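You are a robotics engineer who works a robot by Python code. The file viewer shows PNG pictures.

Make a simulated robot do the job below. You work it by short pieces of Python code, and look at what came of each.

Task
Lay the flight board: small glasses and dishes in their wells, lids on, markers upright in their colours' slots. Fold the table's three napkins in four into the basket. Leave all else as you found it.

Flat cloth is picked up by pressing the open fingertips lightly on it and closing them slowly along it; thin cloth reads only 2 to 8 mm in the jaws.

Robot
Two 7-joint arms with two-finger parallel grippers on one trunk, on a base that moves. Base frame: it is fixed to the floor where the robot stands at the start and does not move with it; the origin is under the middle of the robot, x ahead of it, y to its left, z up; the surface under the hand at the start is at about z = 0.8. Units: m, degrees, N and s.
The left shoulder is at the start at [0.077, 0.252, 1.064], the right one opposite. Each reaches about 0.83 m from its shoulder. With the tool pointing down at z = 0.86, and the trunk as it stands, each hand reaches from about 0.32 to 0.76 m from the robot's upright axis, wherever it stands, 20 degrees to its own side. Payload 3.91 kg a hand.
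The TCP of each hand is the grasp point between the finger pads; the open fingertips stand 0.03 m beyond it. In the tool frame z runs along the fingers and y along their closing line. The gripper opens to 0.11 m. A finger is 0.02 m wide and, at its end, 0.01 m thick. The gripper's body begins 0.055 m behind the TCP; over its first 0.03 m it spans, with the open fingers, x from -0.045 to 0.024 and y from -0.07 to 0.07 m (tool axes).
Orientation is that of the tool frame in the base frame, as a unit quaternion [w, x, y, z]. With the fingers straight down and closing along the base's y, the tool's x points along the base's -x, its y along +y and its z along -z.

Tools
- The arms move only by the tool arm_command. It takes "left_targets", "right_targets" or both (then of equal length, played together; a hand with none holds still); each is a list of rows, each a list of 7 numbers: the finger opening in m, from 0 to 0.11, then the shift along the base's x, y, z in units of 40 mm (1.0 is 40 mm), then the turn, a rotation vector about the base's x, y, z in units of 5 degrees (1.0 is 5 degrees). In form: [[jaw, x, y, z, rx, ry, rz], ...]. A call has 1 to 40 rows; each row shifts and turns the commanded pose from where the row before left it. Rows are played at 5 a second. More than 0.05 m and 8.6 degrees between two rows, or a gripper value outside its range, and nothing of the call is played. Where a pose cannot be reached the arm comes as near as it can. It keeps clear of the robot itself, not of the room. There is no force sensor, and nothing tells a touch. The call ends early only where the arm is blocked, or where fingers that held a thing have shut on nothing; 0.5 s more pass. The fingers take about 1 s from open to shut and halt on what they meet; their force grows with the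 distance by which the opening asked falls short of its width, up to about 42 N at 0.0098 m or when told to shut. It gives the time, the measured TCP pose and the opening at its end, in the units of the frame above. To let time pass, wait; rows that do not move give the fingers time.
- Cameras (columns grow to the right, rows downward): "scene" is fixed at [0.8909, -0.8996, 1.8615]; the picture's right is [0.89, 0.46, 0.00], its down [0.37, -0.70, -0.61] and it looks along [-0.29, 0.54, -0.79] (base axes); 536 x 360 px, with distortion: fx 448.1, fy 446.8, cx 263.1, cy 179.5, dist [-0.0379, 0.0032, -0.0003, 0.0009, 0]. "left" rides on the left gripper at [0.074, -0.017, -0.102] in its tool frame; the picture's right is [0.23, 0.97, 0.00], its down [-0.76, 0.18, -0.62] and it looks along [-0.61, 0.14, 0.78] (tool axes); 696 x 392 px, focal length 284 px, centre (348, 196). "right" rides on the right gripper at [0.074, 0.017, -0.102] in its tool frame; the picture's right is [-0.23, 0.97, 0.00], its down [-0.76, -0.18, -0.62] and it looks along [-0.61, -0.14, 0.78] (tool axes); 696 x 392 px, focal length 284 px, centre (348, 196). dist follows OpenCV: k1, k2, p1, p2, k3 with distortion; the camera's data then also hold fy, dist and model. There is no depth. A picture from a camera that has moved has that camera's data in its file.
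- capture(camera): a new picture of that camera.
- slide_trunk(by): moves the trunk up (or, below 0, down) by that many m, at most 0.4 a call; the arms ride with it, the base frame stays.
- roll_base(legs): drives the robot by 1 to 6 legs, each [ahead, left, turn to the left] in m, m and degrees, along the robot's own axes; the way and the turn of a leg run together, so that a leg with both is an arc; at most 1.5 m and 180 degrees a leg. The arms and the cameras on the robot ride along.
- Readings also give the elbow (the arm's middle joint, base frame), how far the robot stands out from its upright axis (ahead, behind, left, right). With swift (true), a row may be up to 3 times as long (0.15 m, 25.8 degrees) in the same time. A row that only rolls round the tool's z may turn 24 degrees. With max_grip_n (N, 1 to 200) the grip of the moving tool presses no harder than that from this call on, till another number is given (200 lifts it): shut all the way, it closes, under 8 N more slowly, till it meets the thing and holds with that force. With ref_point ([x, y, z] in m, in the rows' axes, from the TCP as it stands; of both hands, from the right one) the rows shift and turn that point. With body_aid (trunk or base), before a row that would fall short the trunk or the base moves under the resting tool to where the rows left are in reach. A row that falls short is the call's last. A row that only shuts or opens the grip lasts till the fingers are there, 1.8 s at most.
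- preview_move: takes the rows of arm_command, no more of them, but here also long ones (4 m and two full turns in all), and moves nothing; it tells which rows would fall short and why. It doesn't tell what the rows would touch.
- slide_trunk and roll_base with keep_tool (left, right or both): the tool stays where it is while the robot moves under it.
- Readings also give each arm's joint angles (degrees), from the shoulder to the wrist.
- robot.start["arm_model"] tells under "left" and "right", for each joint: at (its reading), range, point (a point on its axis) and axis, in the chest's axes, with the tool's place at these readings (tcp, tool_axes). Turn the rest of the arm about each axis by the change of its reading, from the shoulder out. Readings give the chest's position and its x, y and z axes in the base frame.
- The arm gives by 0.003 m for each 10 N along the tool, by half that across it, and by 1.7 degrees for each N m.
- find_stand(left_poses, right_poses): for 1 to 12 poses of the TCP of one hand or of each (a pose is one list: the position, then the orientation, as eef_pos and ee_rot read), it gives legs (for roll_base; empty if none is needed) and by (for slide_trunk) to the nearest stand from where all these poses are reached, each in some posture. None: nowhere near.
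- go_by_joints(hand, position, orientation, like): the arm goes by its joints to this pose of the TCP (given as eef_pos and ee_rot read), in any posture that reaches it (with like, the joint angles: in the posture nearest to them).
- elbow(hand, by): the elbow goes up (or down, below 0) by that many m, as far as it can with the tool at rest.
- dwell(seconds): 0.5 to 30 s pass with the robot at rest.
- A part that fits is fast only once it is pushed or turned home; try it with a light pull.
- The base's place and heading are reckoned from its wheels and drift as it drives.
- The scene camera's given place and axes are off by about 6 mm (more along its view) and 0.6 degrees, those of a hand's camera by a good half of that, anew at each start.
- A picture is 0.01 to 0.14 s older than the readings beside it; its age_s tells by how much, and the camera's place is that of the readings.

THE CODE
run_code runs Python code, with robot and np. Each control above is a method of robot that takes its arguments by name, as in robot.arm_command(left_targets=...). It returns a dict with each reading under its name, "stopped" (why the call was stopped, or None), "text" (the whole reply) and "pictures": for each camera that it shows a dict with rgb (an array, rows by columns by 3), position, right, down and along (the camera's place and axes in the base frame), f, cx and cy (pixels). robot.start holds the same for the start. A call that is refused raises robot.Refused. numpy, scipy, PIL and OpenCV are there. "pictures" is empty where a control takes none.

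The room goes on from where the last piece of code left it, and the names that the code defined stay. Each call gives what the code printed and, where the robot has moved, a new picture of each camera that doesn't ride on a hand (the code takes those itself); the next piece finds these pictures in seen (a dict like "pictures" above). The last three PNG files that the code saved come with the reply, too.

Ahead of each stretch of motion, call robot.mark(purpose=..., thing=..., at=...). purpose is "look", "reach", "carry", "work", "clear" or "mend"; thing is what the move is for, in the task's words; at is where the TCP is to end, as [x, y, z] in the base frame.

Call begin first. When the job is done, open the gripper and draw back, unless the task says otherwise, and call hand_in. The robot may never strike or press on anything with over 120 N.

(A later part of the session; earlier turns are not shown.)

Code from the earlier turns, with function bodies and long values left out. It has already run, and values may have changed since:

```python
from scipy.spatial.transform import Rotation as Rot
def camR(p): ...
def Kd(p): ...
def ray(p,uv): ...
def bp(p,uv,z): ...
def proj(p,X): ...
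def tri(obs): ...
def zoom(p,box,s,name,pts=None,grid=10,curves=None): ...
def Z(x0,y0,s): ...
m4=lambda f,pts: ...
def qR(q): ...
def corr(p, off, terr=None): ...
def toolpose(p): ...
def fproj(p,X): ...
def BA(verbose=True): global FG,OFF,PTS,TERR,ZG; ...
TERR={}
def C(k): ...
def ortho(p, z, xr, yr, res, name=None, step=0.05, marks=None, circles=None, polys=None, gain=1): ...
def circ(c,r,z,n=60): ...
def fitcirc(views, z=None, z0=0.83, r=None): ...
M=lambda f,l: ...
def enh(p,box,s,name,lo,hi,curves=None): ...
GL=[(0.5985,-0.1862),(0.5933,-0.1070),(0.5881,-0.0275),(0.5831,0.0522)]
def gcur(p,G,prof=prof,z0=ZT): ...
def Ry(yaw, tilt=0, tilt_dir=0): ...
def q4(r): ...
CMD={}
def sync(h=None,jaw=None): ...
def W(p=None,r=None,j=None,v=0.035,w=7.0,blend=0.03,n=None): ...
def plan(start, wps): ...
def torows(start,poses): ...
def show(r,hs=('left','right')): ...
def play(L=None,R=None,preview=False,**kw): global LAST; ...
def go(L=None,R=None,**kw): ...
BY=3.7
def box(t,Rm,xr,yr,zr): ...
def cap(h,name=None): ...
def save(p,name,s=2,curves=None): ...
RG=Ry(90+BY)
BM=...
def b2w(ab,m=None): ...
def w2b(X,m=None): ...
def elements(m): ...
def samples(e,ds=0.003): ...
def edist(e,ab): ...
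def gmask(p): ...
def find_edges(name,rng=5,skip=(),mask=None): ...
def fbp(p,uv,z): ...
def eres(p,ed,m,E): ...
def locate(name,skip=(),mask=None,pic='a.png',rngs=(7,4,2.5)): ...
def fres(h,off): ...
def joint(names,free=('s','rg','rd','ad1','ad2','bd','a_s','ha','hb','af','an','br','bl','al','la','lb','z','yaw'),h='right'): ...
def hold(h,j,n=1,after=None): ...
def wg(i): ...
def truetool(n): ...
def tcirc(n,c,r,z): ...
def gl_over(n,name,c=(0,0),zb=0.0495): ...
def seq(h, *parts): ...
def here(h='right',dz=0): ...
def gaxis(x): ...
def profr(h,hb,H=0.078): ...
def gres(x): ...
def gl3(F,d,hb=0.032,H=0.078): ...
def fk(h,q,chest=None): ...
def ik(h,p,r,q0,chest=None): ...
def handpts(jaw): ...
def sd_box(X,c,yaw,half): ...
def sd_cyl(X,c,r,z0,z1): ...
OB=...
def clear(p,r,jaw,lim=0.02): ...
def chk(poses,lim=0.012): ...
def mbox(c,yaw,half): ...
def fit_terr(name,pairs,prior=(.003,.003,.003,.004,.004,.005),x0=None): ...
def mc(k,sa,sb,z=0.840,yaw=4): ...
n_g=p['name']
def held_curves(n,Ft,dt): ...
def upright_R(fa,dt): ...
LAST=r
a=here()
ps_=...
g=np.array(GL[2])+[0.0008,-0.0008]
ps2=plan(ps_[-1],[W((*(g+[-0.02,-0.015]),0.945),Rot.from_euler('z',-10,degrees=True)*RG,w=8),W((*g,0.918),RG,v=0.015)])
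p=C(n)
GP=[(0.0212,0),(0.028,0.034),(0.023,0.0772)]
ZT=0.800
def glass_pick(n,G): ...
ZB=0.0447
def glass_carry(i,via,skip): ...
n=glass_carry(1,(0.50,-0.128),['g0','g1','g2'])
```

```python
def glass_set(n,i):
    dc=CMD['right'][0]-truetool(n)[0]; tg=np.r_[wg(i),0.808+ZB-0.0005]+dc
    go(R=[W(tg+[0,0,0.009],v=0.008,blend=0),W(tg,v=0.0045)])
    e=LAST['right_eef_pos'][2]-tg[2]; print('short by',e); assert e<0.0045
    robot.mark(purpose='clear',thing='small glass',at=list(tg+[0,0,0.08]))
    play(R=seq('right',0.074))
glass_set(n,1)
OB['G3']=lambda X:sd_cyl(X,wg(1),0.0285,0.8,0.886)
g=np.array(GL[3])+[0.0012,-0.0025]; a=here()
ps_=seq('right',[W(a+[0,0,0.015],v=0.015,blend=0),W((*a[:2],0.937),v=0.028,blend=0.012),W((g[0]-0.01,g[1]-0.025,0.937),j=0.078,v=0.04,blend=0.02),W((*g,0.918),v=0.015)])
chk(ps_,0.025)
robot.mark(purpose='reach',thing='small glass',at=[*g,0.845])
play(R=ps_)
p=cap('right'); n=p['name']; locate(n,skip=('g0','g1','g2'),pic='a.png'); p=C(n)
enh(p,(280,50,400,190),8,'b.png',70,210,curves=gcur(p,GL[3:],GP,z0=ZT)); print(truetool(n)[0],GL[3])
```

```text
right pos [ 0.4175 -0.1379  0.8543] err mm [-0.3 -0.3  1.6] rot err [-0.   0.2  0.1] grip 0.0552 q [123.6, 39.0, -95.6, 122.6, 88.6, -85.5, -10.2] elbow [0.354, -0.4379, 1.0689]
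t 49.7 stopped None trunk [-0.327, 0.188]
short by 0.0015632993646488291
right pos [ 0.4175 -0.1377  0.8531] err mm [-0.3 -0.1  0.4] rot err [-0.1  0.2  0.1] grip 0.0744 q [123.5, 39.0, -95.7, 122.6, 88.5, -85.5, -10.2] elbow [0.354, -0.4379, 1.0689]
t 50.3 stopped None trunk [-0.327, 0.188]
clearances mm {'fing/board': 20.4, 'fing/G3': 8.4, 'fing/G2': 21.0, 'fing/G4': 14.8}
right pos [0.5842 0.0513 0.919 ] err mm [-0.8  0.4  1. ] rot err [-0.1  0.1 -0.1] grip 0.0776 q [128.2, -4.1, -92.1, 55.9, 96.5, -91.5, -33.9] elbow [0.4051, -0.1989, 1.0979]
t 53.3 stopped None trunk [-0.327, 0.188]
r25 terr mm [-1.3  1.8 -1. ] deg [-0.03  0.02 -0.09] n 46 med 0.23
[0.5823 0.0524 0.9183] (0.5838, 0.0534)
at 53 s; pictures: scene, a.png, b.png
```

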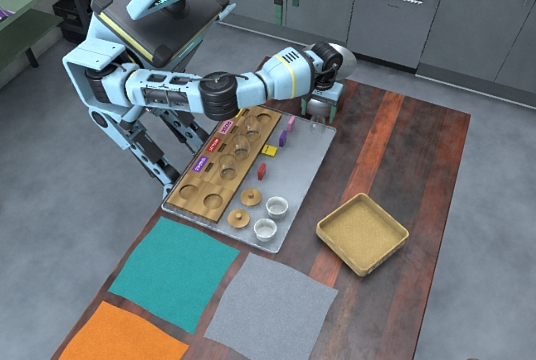

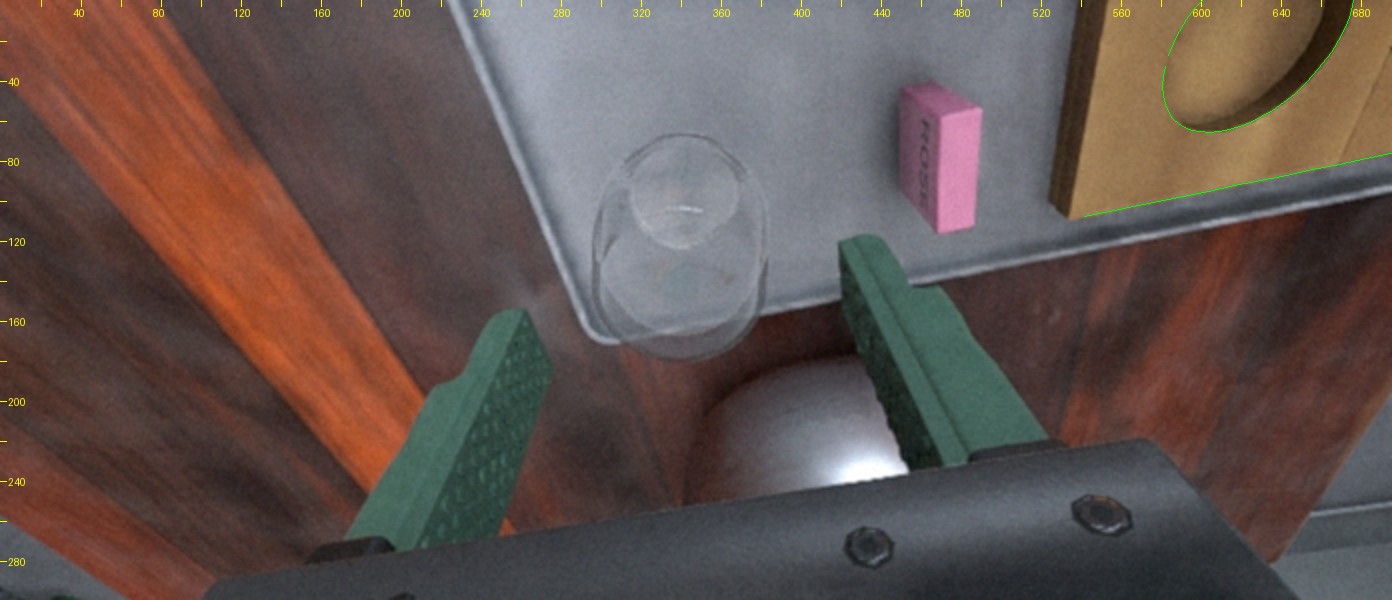

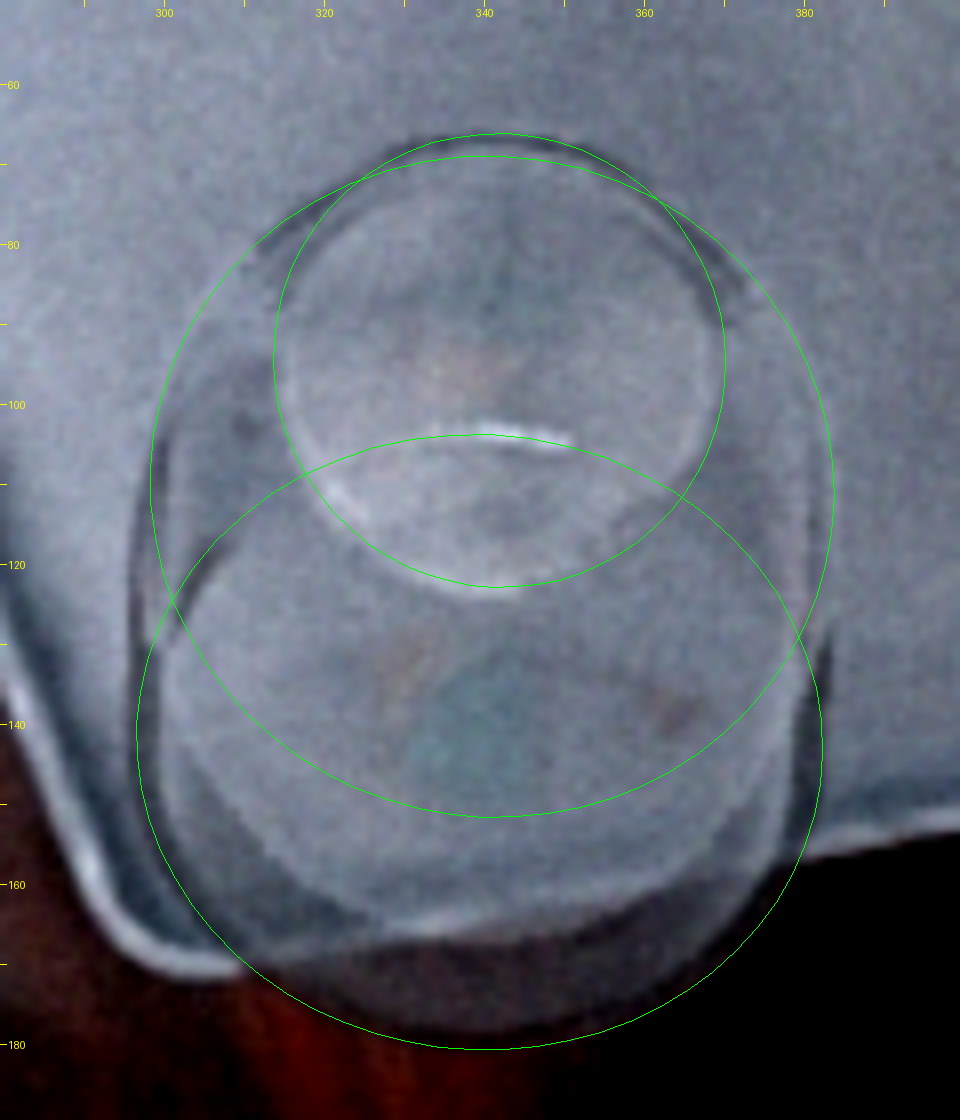

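```python
del OB['G4']
glass_pick(n,(0.5841,0.0530))
assert LAST['right_grip_width']>0.054 and not LAST['stopped']
n=glass_carry(3,(0.50,0.036),['g0','g1','g2','g3'])
```

```text
right pos [0.587  0.0522 0.8456] err mm [0.2 0.7 1.2] rot err [-0.2  0.1  0.1] grip 0.0552 q [122.4, -4.6, -96.3, 55.1, 93.7, -85.2, -34.3] elbow [0.406, -0.1963, 1.0609]
t 55.9 stopped None trunk [-0.327, 0.188]
grip 0.0552
right pos [0.5863 0.052  0.9069] err mm [-0.5  0.5  0.5] rot err [-0.2  0.1  0.1] grip 0.0552 q [127.1, -4.3, -92.2, 55.3, 95.5, -91.0, -34.2] elbow [0.4049, -0.197, 1.0901]
t 57.5 stopped None trunk [-0.327, 0.188]
clearances mm {}
right pos [0.4062 0.0321 0.8709] err mm [-0.4  0.4 -0.1] rot err [-0.3  0.2  0.1] grip 0.0552 q [126.8, 9.0, -94.9, 105.4, 93.5, -85.0, 2.3] elbow [0.4092, -0.2749, 1.0871]
t 59.9 stopped None trunk [-0.327, 0.188]
r27 terr mm [-0.1  1.8 -1.6] deg [-0.16  0.06  0.09] n 123 med 0.29
true [0.4057 0.0328 0.8696] well [0.4071 0.0322]
at 60 s; pictures: scene, c.png, a.png, b.png
```

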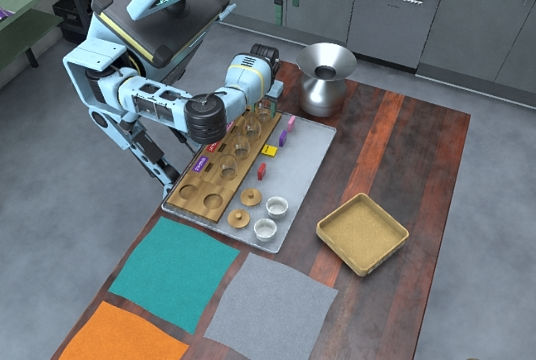

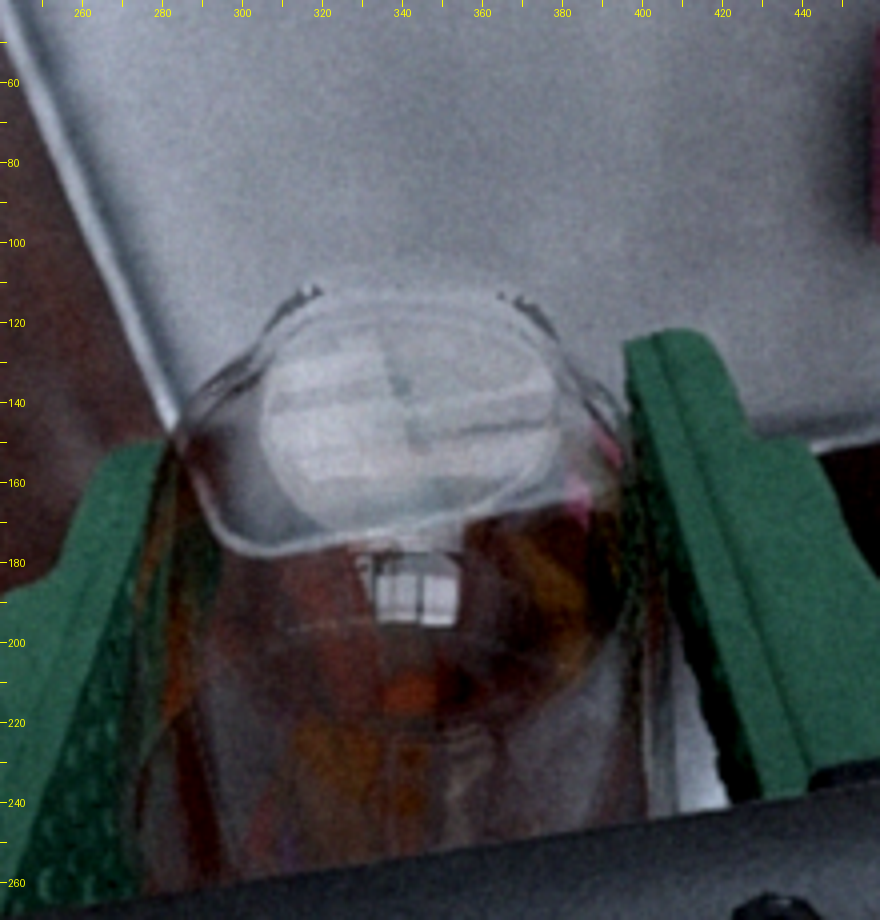

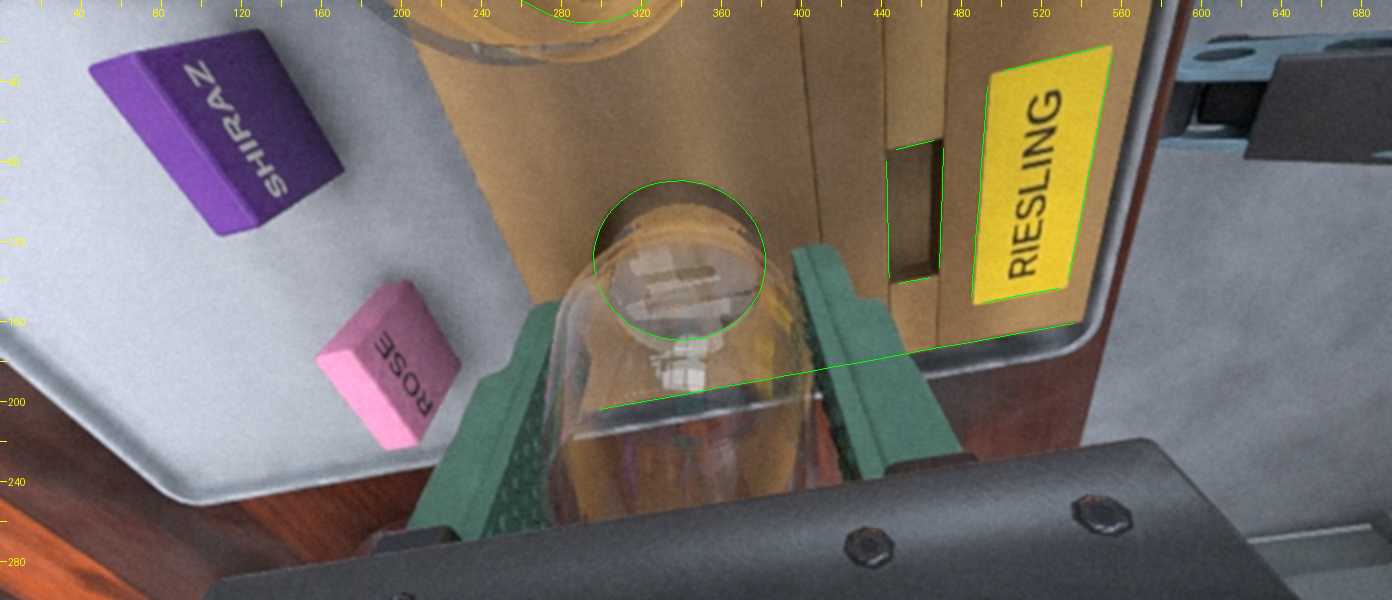

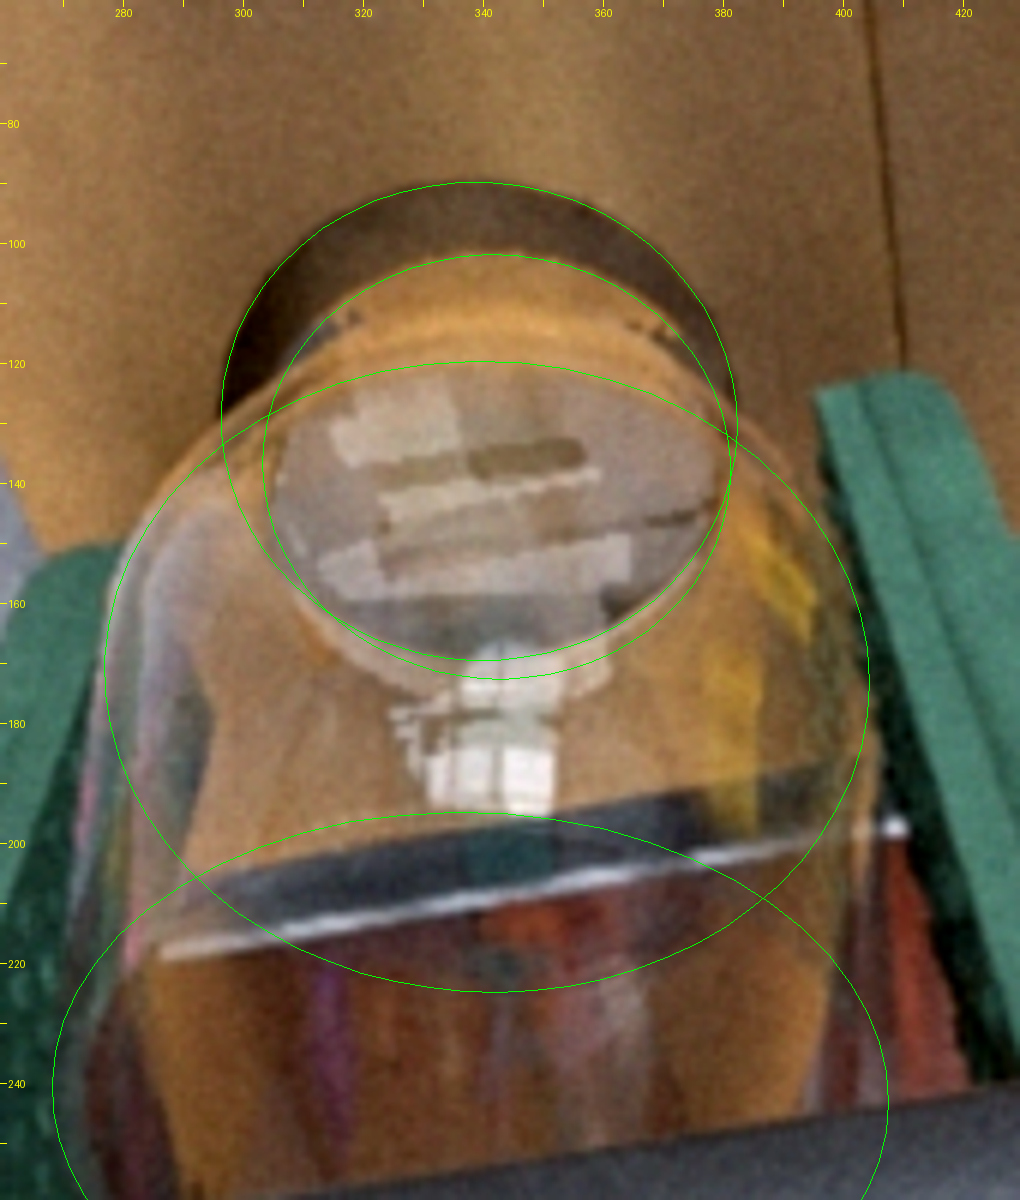

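```python
glass_set(n,3)
OB['G4']=lambda X:sd_cyl(X,wg(3),0.0285,0.8,0.886)
DS=[(0.6040,-0.2636),(0.6088,-0.3428)]; LD=[(0.5183,-0.2590),(0.5238,-0.3388)]
RD=Ry(45+BY); a=here(); g=np.array(DS[0])+[0.0005,-0.001]
ps_=seq('right',[W(a+[0,0,0.015],v=0.015,blend=0),W((*a[:2],0.94),v=0.028,blend=0.012),W((0.52,-0.12,0.94),Ry(70),0.084,v=0.042,blend=0.05),W((*g,0.89),RD,v=0.035)])
chk(ps_,0.02)
robot.mark(purpose='reach',thing='small dish',at=[*g,0.845])
play(R=ps_)
p=cap('right'); n=p['name']; TERR[n]=np.array([-0.0002,0.0015,-0.0003,0,-0.004,0]); p=C(n)
save(p,'a.png',curves=[fproj(p,circ(q_,0.0302,0.831)) for q_ in DS]+[fproj(p,circ(q_,0.031,0.809)) for q_ in LD]); print(truetool(n)[0])
pl=cap('left'); enh(pl,(0,0,200,150),5,'c.png',30,200)
```

```text
right pos [0.4081 0.0317 0.8539] err mm [0.1 0.7 0.3] rot err [-0.3  0.2  0. ] grip 0.0552 q [125.1, 9.0, -96.2, 105.0, 91.6, -83.9, 2.0] elbow [0.41, -0.274, 1.0769]
t 61.0 stopped None trunk [-0.327, 0.188]
short by 0.0002930010592601118
right pos [0.4079 0.0319 0.8541] err mm [-0.1  0.9  0.5] rot err [-0.2 -0.   0.1] grip 0.0744 q [125.1, 9.0, -96.2, 105.3, 91.3, -83.7, 2.2] elbow [0.4101, -0.2751, 1.0771]
t 61.7 stopped None trunk [-0.327, 0.188]
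clearances mm {'fing/G4': 7.7}
right pos [ 0.6041 -0.2646  0.8905] err mm [-0.4  0.   0.5] rot err [-0.   0.1 -0. ] grip 0.0844 q [127.0, 39.7, -94.7, 80.4, 93.9, -89.1, -8.2] elbow [0.351, -0.4419, 1.084]
t 65.0 stopped None trunk [-0.327, 0.188]
[ 0.6035 -0.2635  0.8902]
at 65 s; pictures: scene, a.png, c.png
```

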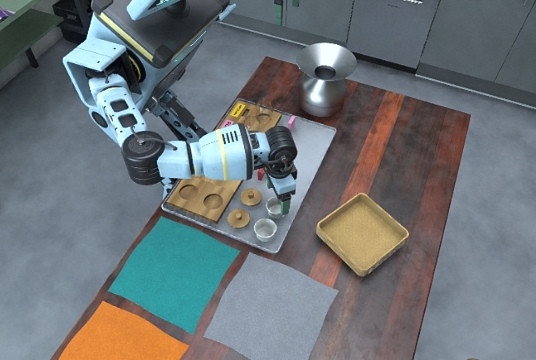

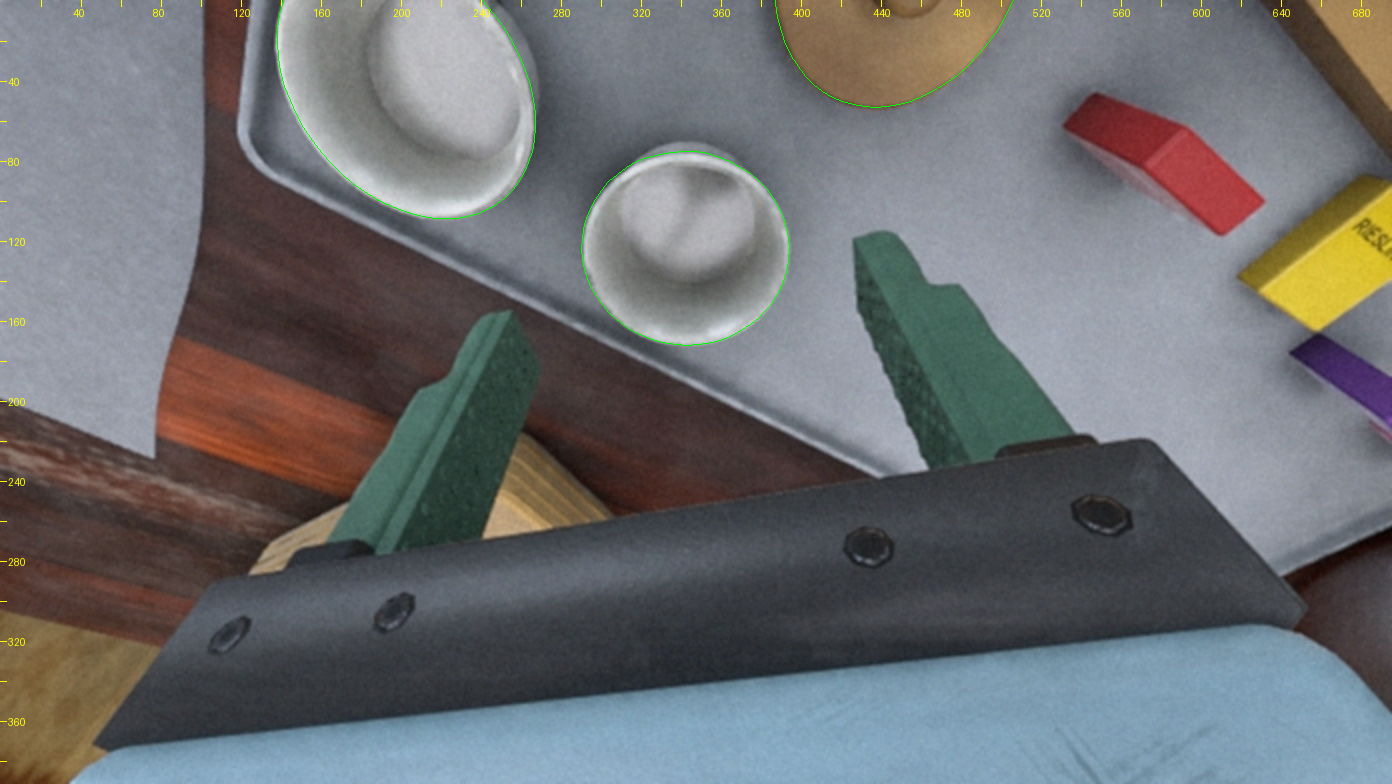

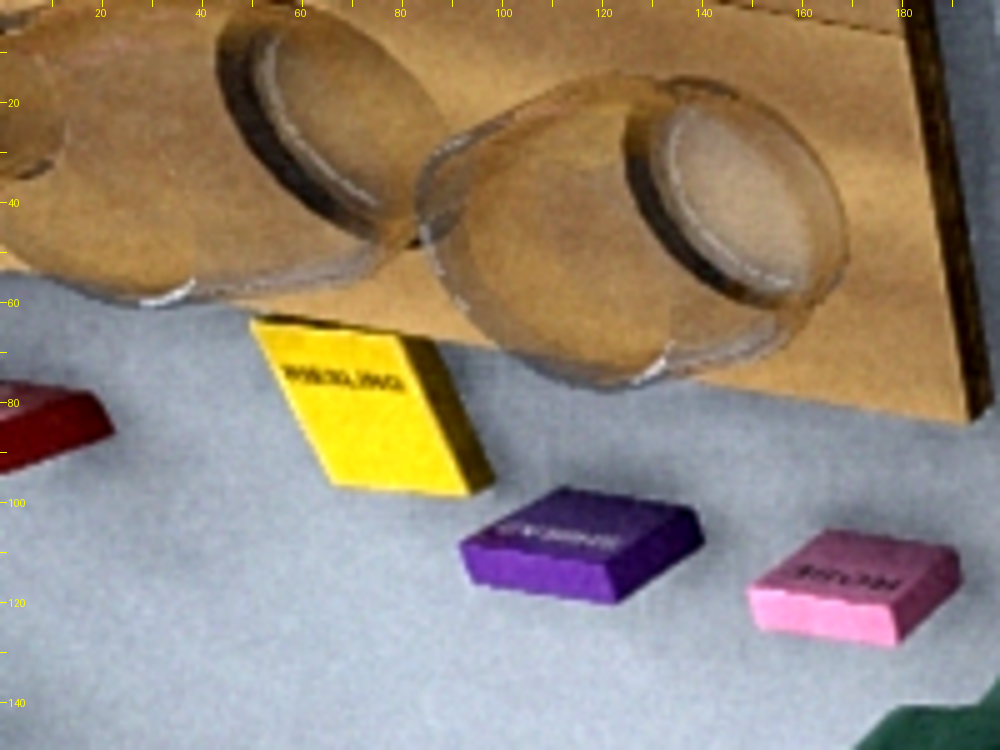

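```python
def wd(i): return b2w([BM['ad1' if i==0 else 'ad2'],BM['bd']])[0,:2]
ZD=0.045
def dish_pick(n,G):
    dc=CMD['right'][0]-truetool(n)[0]; tg=np.r_[G,0.800+ZD]+dc
    play(R=seq('right',[W((*tg[:2],0.87),j=0.078,v=0.014),W(tg,j=0.072,v=0.012)],0.0,0.0,0.0),max_grip_n=25)
    w0=LAST['right_grip_width']
    a=here(); go(R=[W(a+[0,0,0.008],v=0.005,blend=0.004),W(a+[0,0,0.05],v=0.014)])
    assert LAST['right_grip_width']>w0-0.001 and w0>0.054 and not LAST['stopped']
def dish_over(n,name,i):
    p=C(n); cv=[fproj(p,tcirc(n,(0,0),r,ZD-h)) for r,h in [(0.0247,0),(0.0302,0.031)]]+[fproj(p,circ(wd(i),BM['rd'],BM['z']))]
    enh(p,(260,80,430,250),6,name,30,230,curves=cv)
def dish_carry(i,via,skip):
    w=wd(i)+[-0.001,-0.0007]
    robot.mark(purpose='carry',thing='small dish',at=[*w,0.854])
    ps_=seq('right',[W((*via,0.897),v=0.03,blend=0.04),W((*w,0.892),v=0.025,blend=0.012),W((*w,0.871),v=0.012)])
    chk([(a,b,0.06) for a,b,c in ps_]); play(R=ps_)
    p=cap('right'); n=p['name']; m=np.zeros((392,696),bool); m[100:,275:412]=True
    locate(n,skip=skip,pic='a.png',mask=m); dish_over(n,'b.png',i)
    print('true',truetool(n)[0],'well',wd(i)); return n
dish_pick(n,DS[0])
n=dish_carry(0,(0.46,-0.32),['g0','g1','g2','g3'])
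```

```text
right pos [ 0.605  -0.2641  0.8456] err mm [-0.   0.6  0.8] rot err [-0.1 -0.  -0. ] grip 0.0584 q [123.6, 39.3, -97.3, 80.0, 92.1, -83.9, -8.2] elbow [0.3529, -0.4401, 1.0669]
t 67.2 stopped None trunk [-0.327, 0.188]
right pos [ 0.6045 -0.2634  0.8956] err mm [-0.5  1.3  0.8] rot err [-0.1 -0.  -0. ] grip 0.0584 q [127.4, 39.5, -94.6, 80.3, 94.1, -89.4, -8.1] elbow [0.3522, -0.441, 1.087]
t 68.7 stopped None trunk [-0.327, 0.188]
clearances mm {}
right pos [ 0.353  -0.3331  0.8719] err mm [-1.  -0.   0.9] rot err [0.1 0.  0.1] grip 0.0584 q [127.9, 80.4, -96.5, 137.7, 90.1, -88.7, 8.5] elbow [0.162, -0.5751, 1.069]
t 71.5 stopped None trunk [-0.327, 0.188]
r30 terr mm [ 1.1 -0.9 -1.8] deg [-0.04 -0.03  0.01] n 103 med 0.25
true [ 0.3536 -0.3344  0.8701] well [ 0.355  -0.3324]
at 72 s; pictures: scene, a.png, b.png
```

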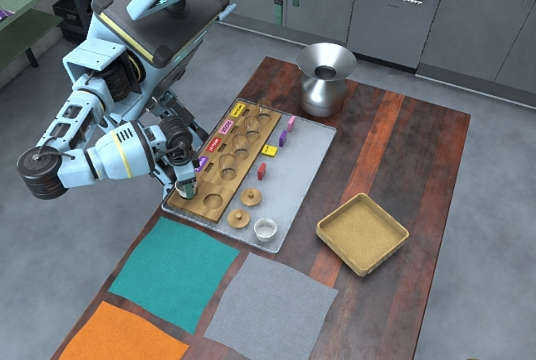

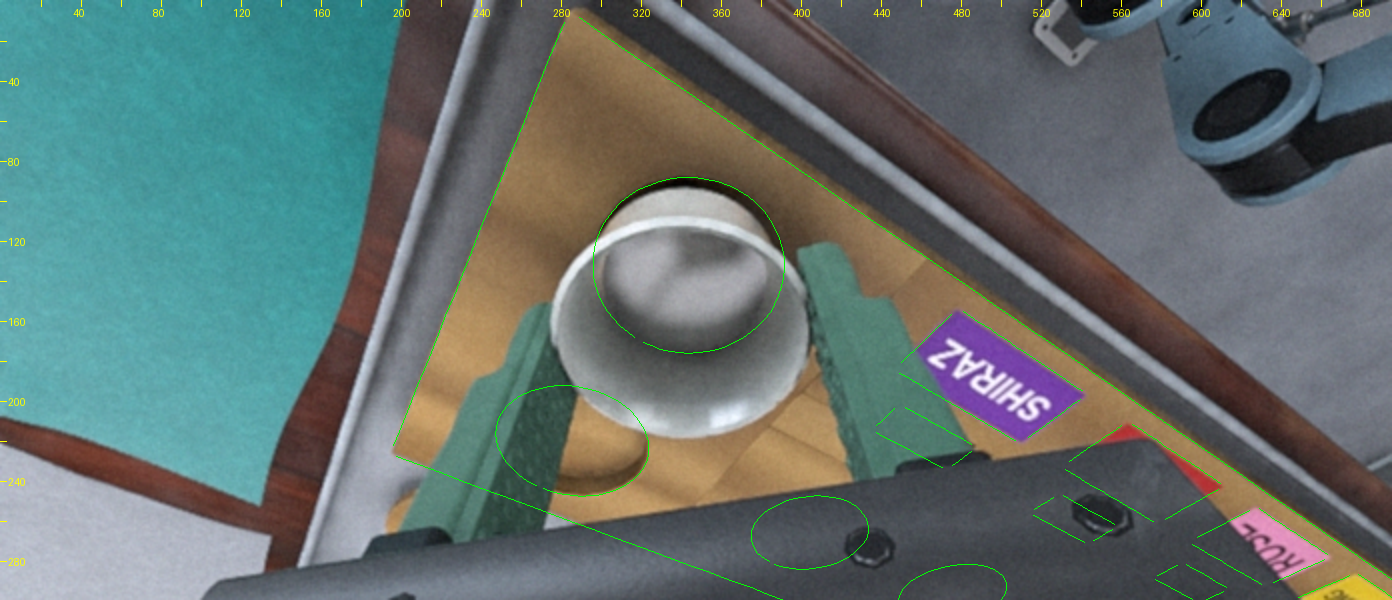

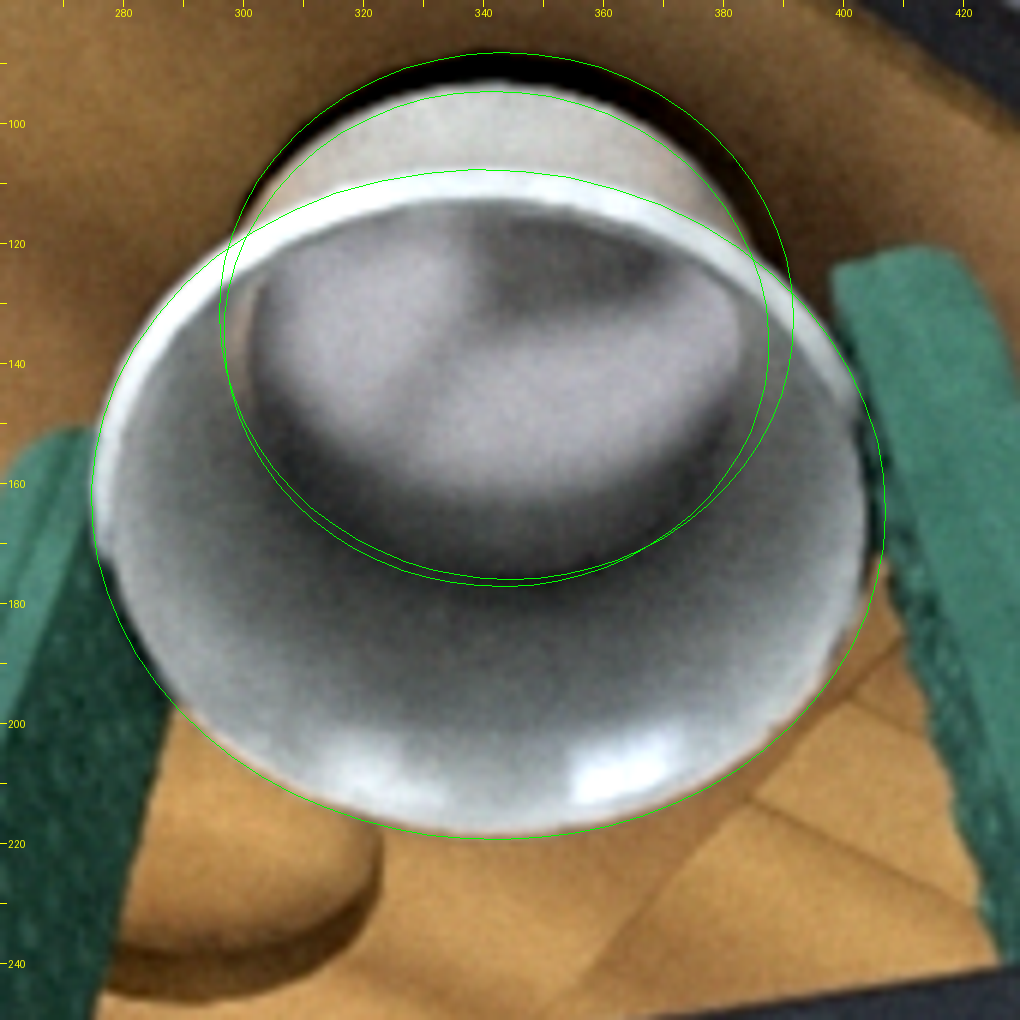

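```python
def dish_set(n,i,off=(0,0)):
    dc=CMD['right'][0]-truetool(n)[0]; tg=np.r_[wd(i)+off,0.808+ZD-0.0005]+dc
    go(R=[W(tg+[0,0,0.012],v=0.006,blend=0),W(tg,v=0.0045)])
    e=LAST['right_eef_pos'][2]-tg[2]; print('short by',e)
    p=cap('right'); m=np.zeros((392,696),bool); m[90:,270:417]=True
    locate(p['name'],skip=['g','d'],pic=None,mask=m); dish_over(p['name'],'c.png',i); print(truetool(p['name'])[0])
    assert e<0.0045
    robot.mark(purpose='clear',thing='small dish',at=list(tg+[0,0,0.04]))
    play(R=seq('right',0.076))
dish_set(n,0,(0.0002,0.0002))
OB['D0']=lambda X:sd_cyl(X,wd(0),0.0305,0.8,0.840)
a=here(); g=np.array(DS[1])+[0.0005,-0.0015]
ps_=seq('right',[W(a+[0,0,0.012],v=0.012,blend=0),W((*a[:2],0.895),v=0.025,blend=0.012),W((*g,0.888),RD,0.08,v=0.04)])
chk(ps_,0.02)
robot.mark(purpose='reach',thing='small dish',at=[*g,0.845])
play(R=ps_)
p=cap('right'); n=p['name']; TERR[n]=np.array([0.0002,0.001,-0.0003,0,-0.004,0]); p=C(n)
save(p,'a.png',curves=[fproj(p,circ(q_,0.0302,0.831)) for q_ in DS[1:]]+[fproj(p,circ(q_,0.031,0.809)) for q_ in LD]); print(truetool(n)[0])
```

```text
right pos [ 0.3552 -0.3306  0.8547] err mm [-0.5  0.3  1.3] rot err [ 0.1  0.  -0. ] grip 0.0584 q [125.4, 79.5, -97.6, 137.2, 87.3, -86.6, 9.0] elbow [0.167, -0.5741, 1.065]
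t 72.6 stopped None trunk [-0.327, 0.188]
short by 0.001319579624666889
r31 terr mm [ 1.2 -1.  -1.8] deg [-0.04 -0.03  0.01] n 88 med 0.23
[ 0.3561 -0.332   0.8528]
right pos [ 0.3552 -0.3306  0.8535] err mm [-0.5  0.3  0.1] rot err [ 0.1  0.  -0. ] grip 0.0764 q [125.3, 79.5, -97.7, 137.2, 87.1, -86.5, 9.0] elbow [0.1669, -0.574, 1.0641]
t 73.1 stopped None trunk [-0.327, 0.188]
clearances mm {'fing/board': 18.3, 'fing/D0': 7.0}
right pos [ 0.6092 -0.3438  0.8885] err mm [-0.1  0.5  0.5] rot err [-0.1  0.5  0.1] grip 0.0792 q [126.2, 45.9, -95.2, 75.8, 93.6, -89.1, -19.0] elbow [0.3291, -0.4702, 1.0842]
t 75.4 stopped None trunk [-0.327, 0.188]
[ 0.6089 -0.3432  0.8882]
at 75 s; pictures: scene, c.png, a.png
```

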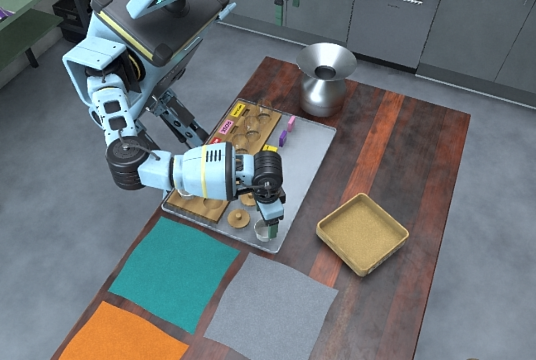

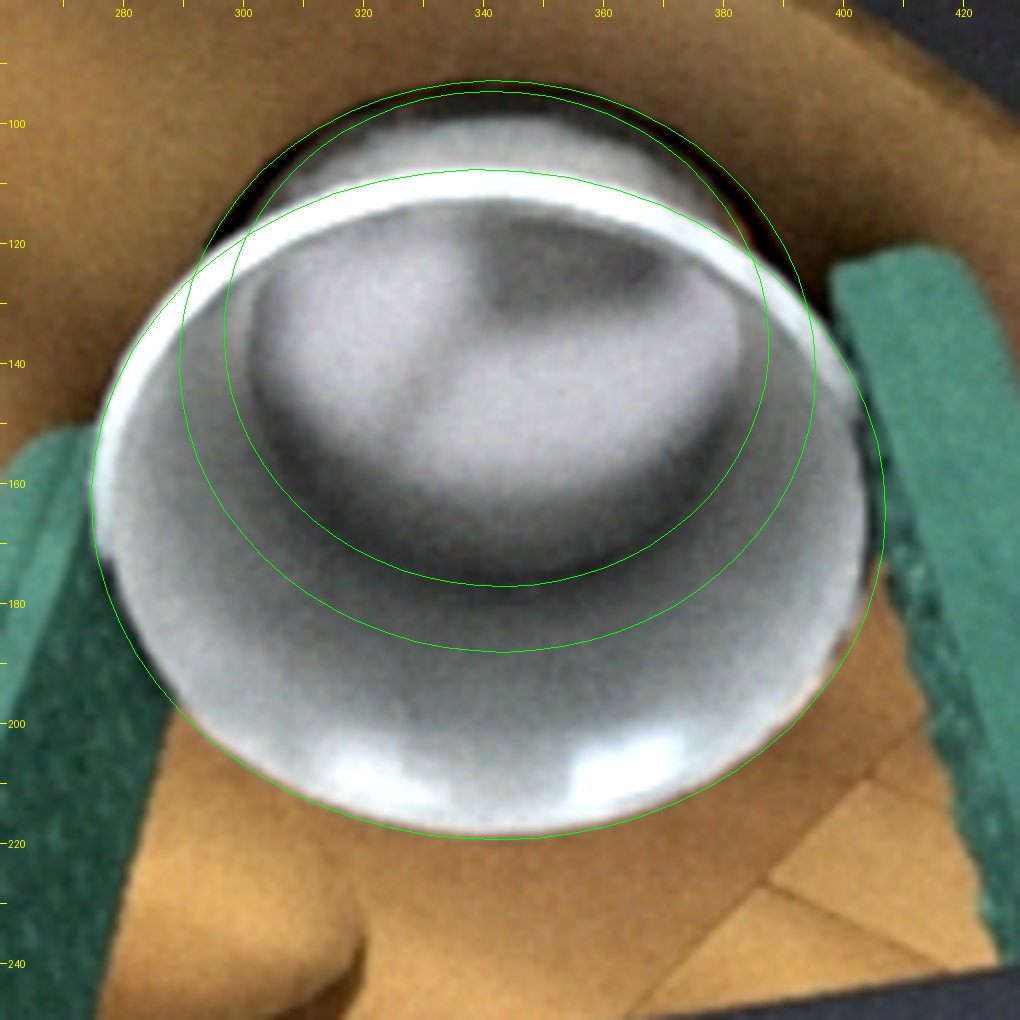

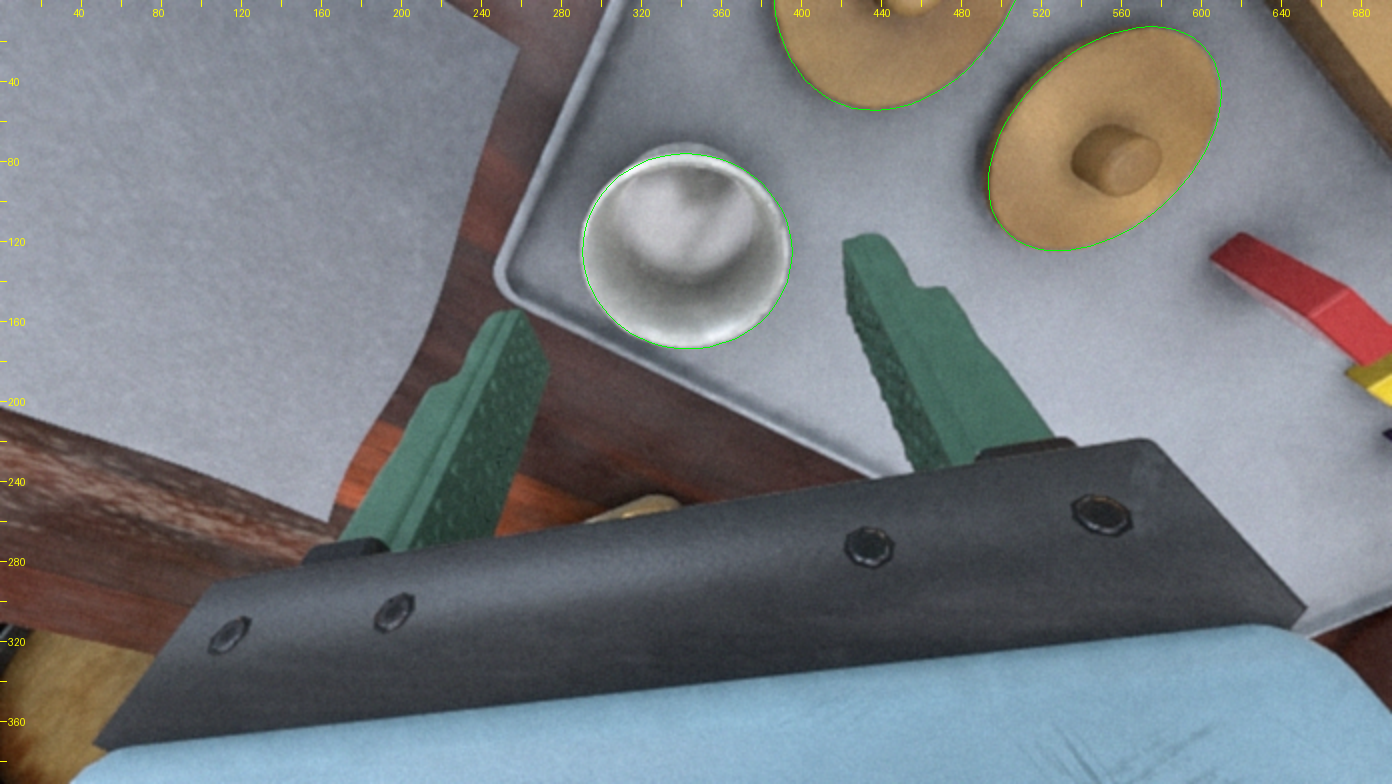

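```python
dish_pick(n,(0.6090,-0.3433))
n=dish_carry(1,(0.50,-0.333),['g0','g1','g2','g3','d0'])
```

```text
right pos [ 0.6088 -0.3439  0.8458] err mm [-0.6  0.5  1. ] rot err [-0.   0.1  0.1] grip 0.0584 q [121.7, 46.0, -95.3, 75.9, 91.3, -84.8, -18.9] elbow [0.3291, -0.471, 1.0639]
t 77.6 stopped None trunk [-0.327, 0.188]
right pos [ 0.6091 -0.3437  0.8965] err mm [-0.3  0.7  1.7] rot err [0.1 0.  0.1] grip 0.0584 q [128.2, 46.1, -95.9, 76.2, 94.6, -89.5, -18.9] elbow [0.328, -0.4709, 1.0868]
t 79.0 stopped None trunk [-0.327, 0.188]
clearances mm {}
right pos [ 0.4337 -0.3272  0.8714] err mm [-0.3  0.8  0.4] rot err [0.2 0.2 0.1] grip 0.0584 q [127.2, 69.2, -95.9, 121.6, 91.1, -88.0, 3.5] elbow [0.2229, -0.5521, 1.072]
t 81.1 stopped None trunk [-0.327, 0.188]
r33 terr mm [ 1.  -0.2 -1.1] deg [-0.11 -0.03 -0.12] n 182 med 0.48
true [ 0.4342 -0.328   0.8705] well [ 0.435  -0.3273]
at 81 s; pictures: scene, a.png, b.png
```

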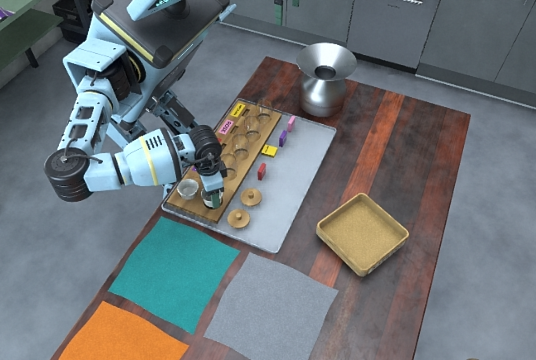

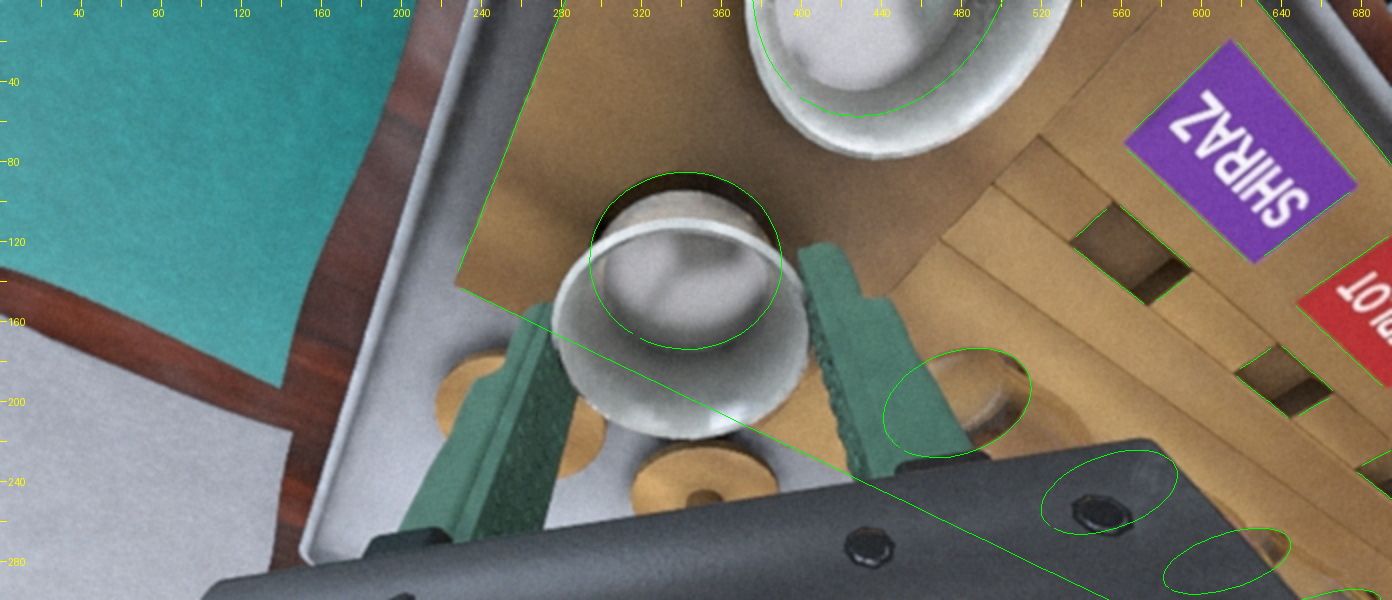

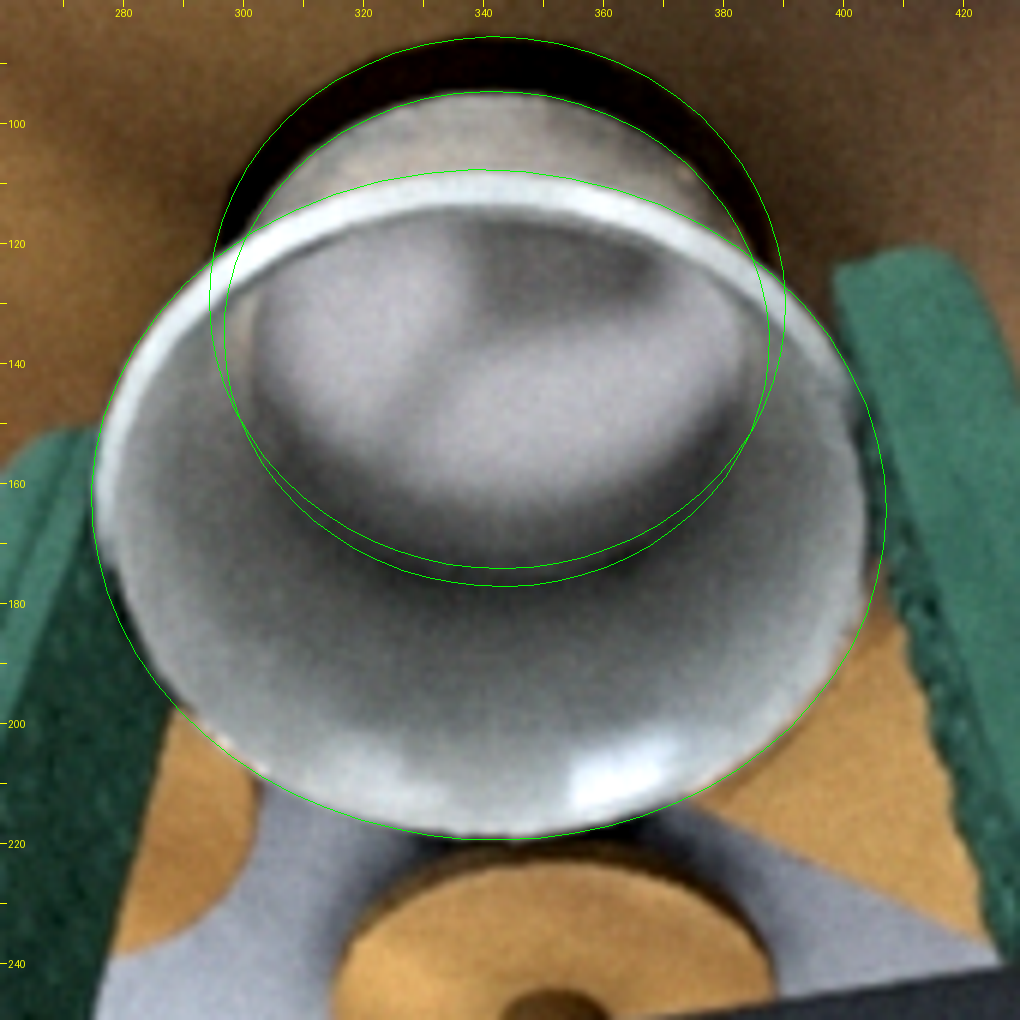

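```python
dish_set(n,1)
OB['D1']=lambda X:sd_cyl(X,wd(1),0.0305,0.8,0.840)
a=here(); g=np.array(LD[1])+[0.0,-0.001]
ps_=seq('right',[W(a+[0,0,0.012],v=0.012,blend=0),W((*a[:2],0.888),v=0.022,blend=0.008),W((*g,0.885),RD,0.05,v=0.03,blend=0.01),W((*g,0.868),j=0.036,v=0.012)])
chk(ps_,0.02)
robot.mark(purpose='reach',thing='lid',at=[*g,0.842])
play(R=ps_)
p=cap('right'); n=p['name']; TERR[n]=np.array([0.0005,0.0005,-0.0007,0,-0.002,0]); p=C(n)
enh(p,(200,0,560,220),4,'a.png',20,220,curves=[fproj(p,circ(q_,0.031,0.809)) for q_ in LD]+[fproj(p,circ(q_,0.0075,z)) for q_ in LD for z in (0.809,0.8243)]); print(truetool(n)[0])
q=C(n_g); enh(q,(0,110,120,230),8,'b.png',0,200,curves=[fproj(q,circ(LD[0],0.031,z)) for z in(0.809,0.805)]+[fproj(q,circ(LD[0],0.026,0.800))])
```

```text
right pos [ 0.4347 -0.3268  0.8544] err mm [-0.1  0.5  1.4] rot err [0.2 0.2 0.1] grip 0.0584 q [126.3, 68.8, -98.3, 121.2, 89.2, -85.4, 3.6] elbow [0.2251, -0.552, 1.0697]
t 82.2 stopped None trunk [-0.327, 0.188]
short by 0.0013877931628499818
r34 terr mm [ 1.2 -0.3 -0.7] deg [ 0.03 -0.44  0.  ] n 123 med 0.31
[ 0.4356 -0.3277  0.8539]
right pos [ 0.4347 -0.3267  0.8544] err mm [-0.1  0.6  1.4] rot err [0.1 0.2 0.1] grip 0.0764 q [126.3, 68.8, -98.3, 121.2, 89.2, -85.4, 3.6] elbow [0.2251, -0.552, 1.0697]
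t 82.8 stopped None trunk [-0.327, 0.188]
clearances mm {'fing/board': 17.6, 'fing/D0': 16.8, 'fing/D1': 7.4}
right pos [ 0.5236 -0.339   0.8687] err mm [-0.2  0.8  0.7] rot err [0.1 0.3 0.2] grip 0.0364 q [125.4, 58.5, -96.1, 100.2, 91.5, -86.7, -7.3] elbow [0.2749, -0.5199, 1.0761]
t 84.7 stopped None trunk [-0.327, 0.188]
[ 0.5237 -0.3387  0.8681]
at 85 s; pictures: scene, c.png, a.png, b.png
```

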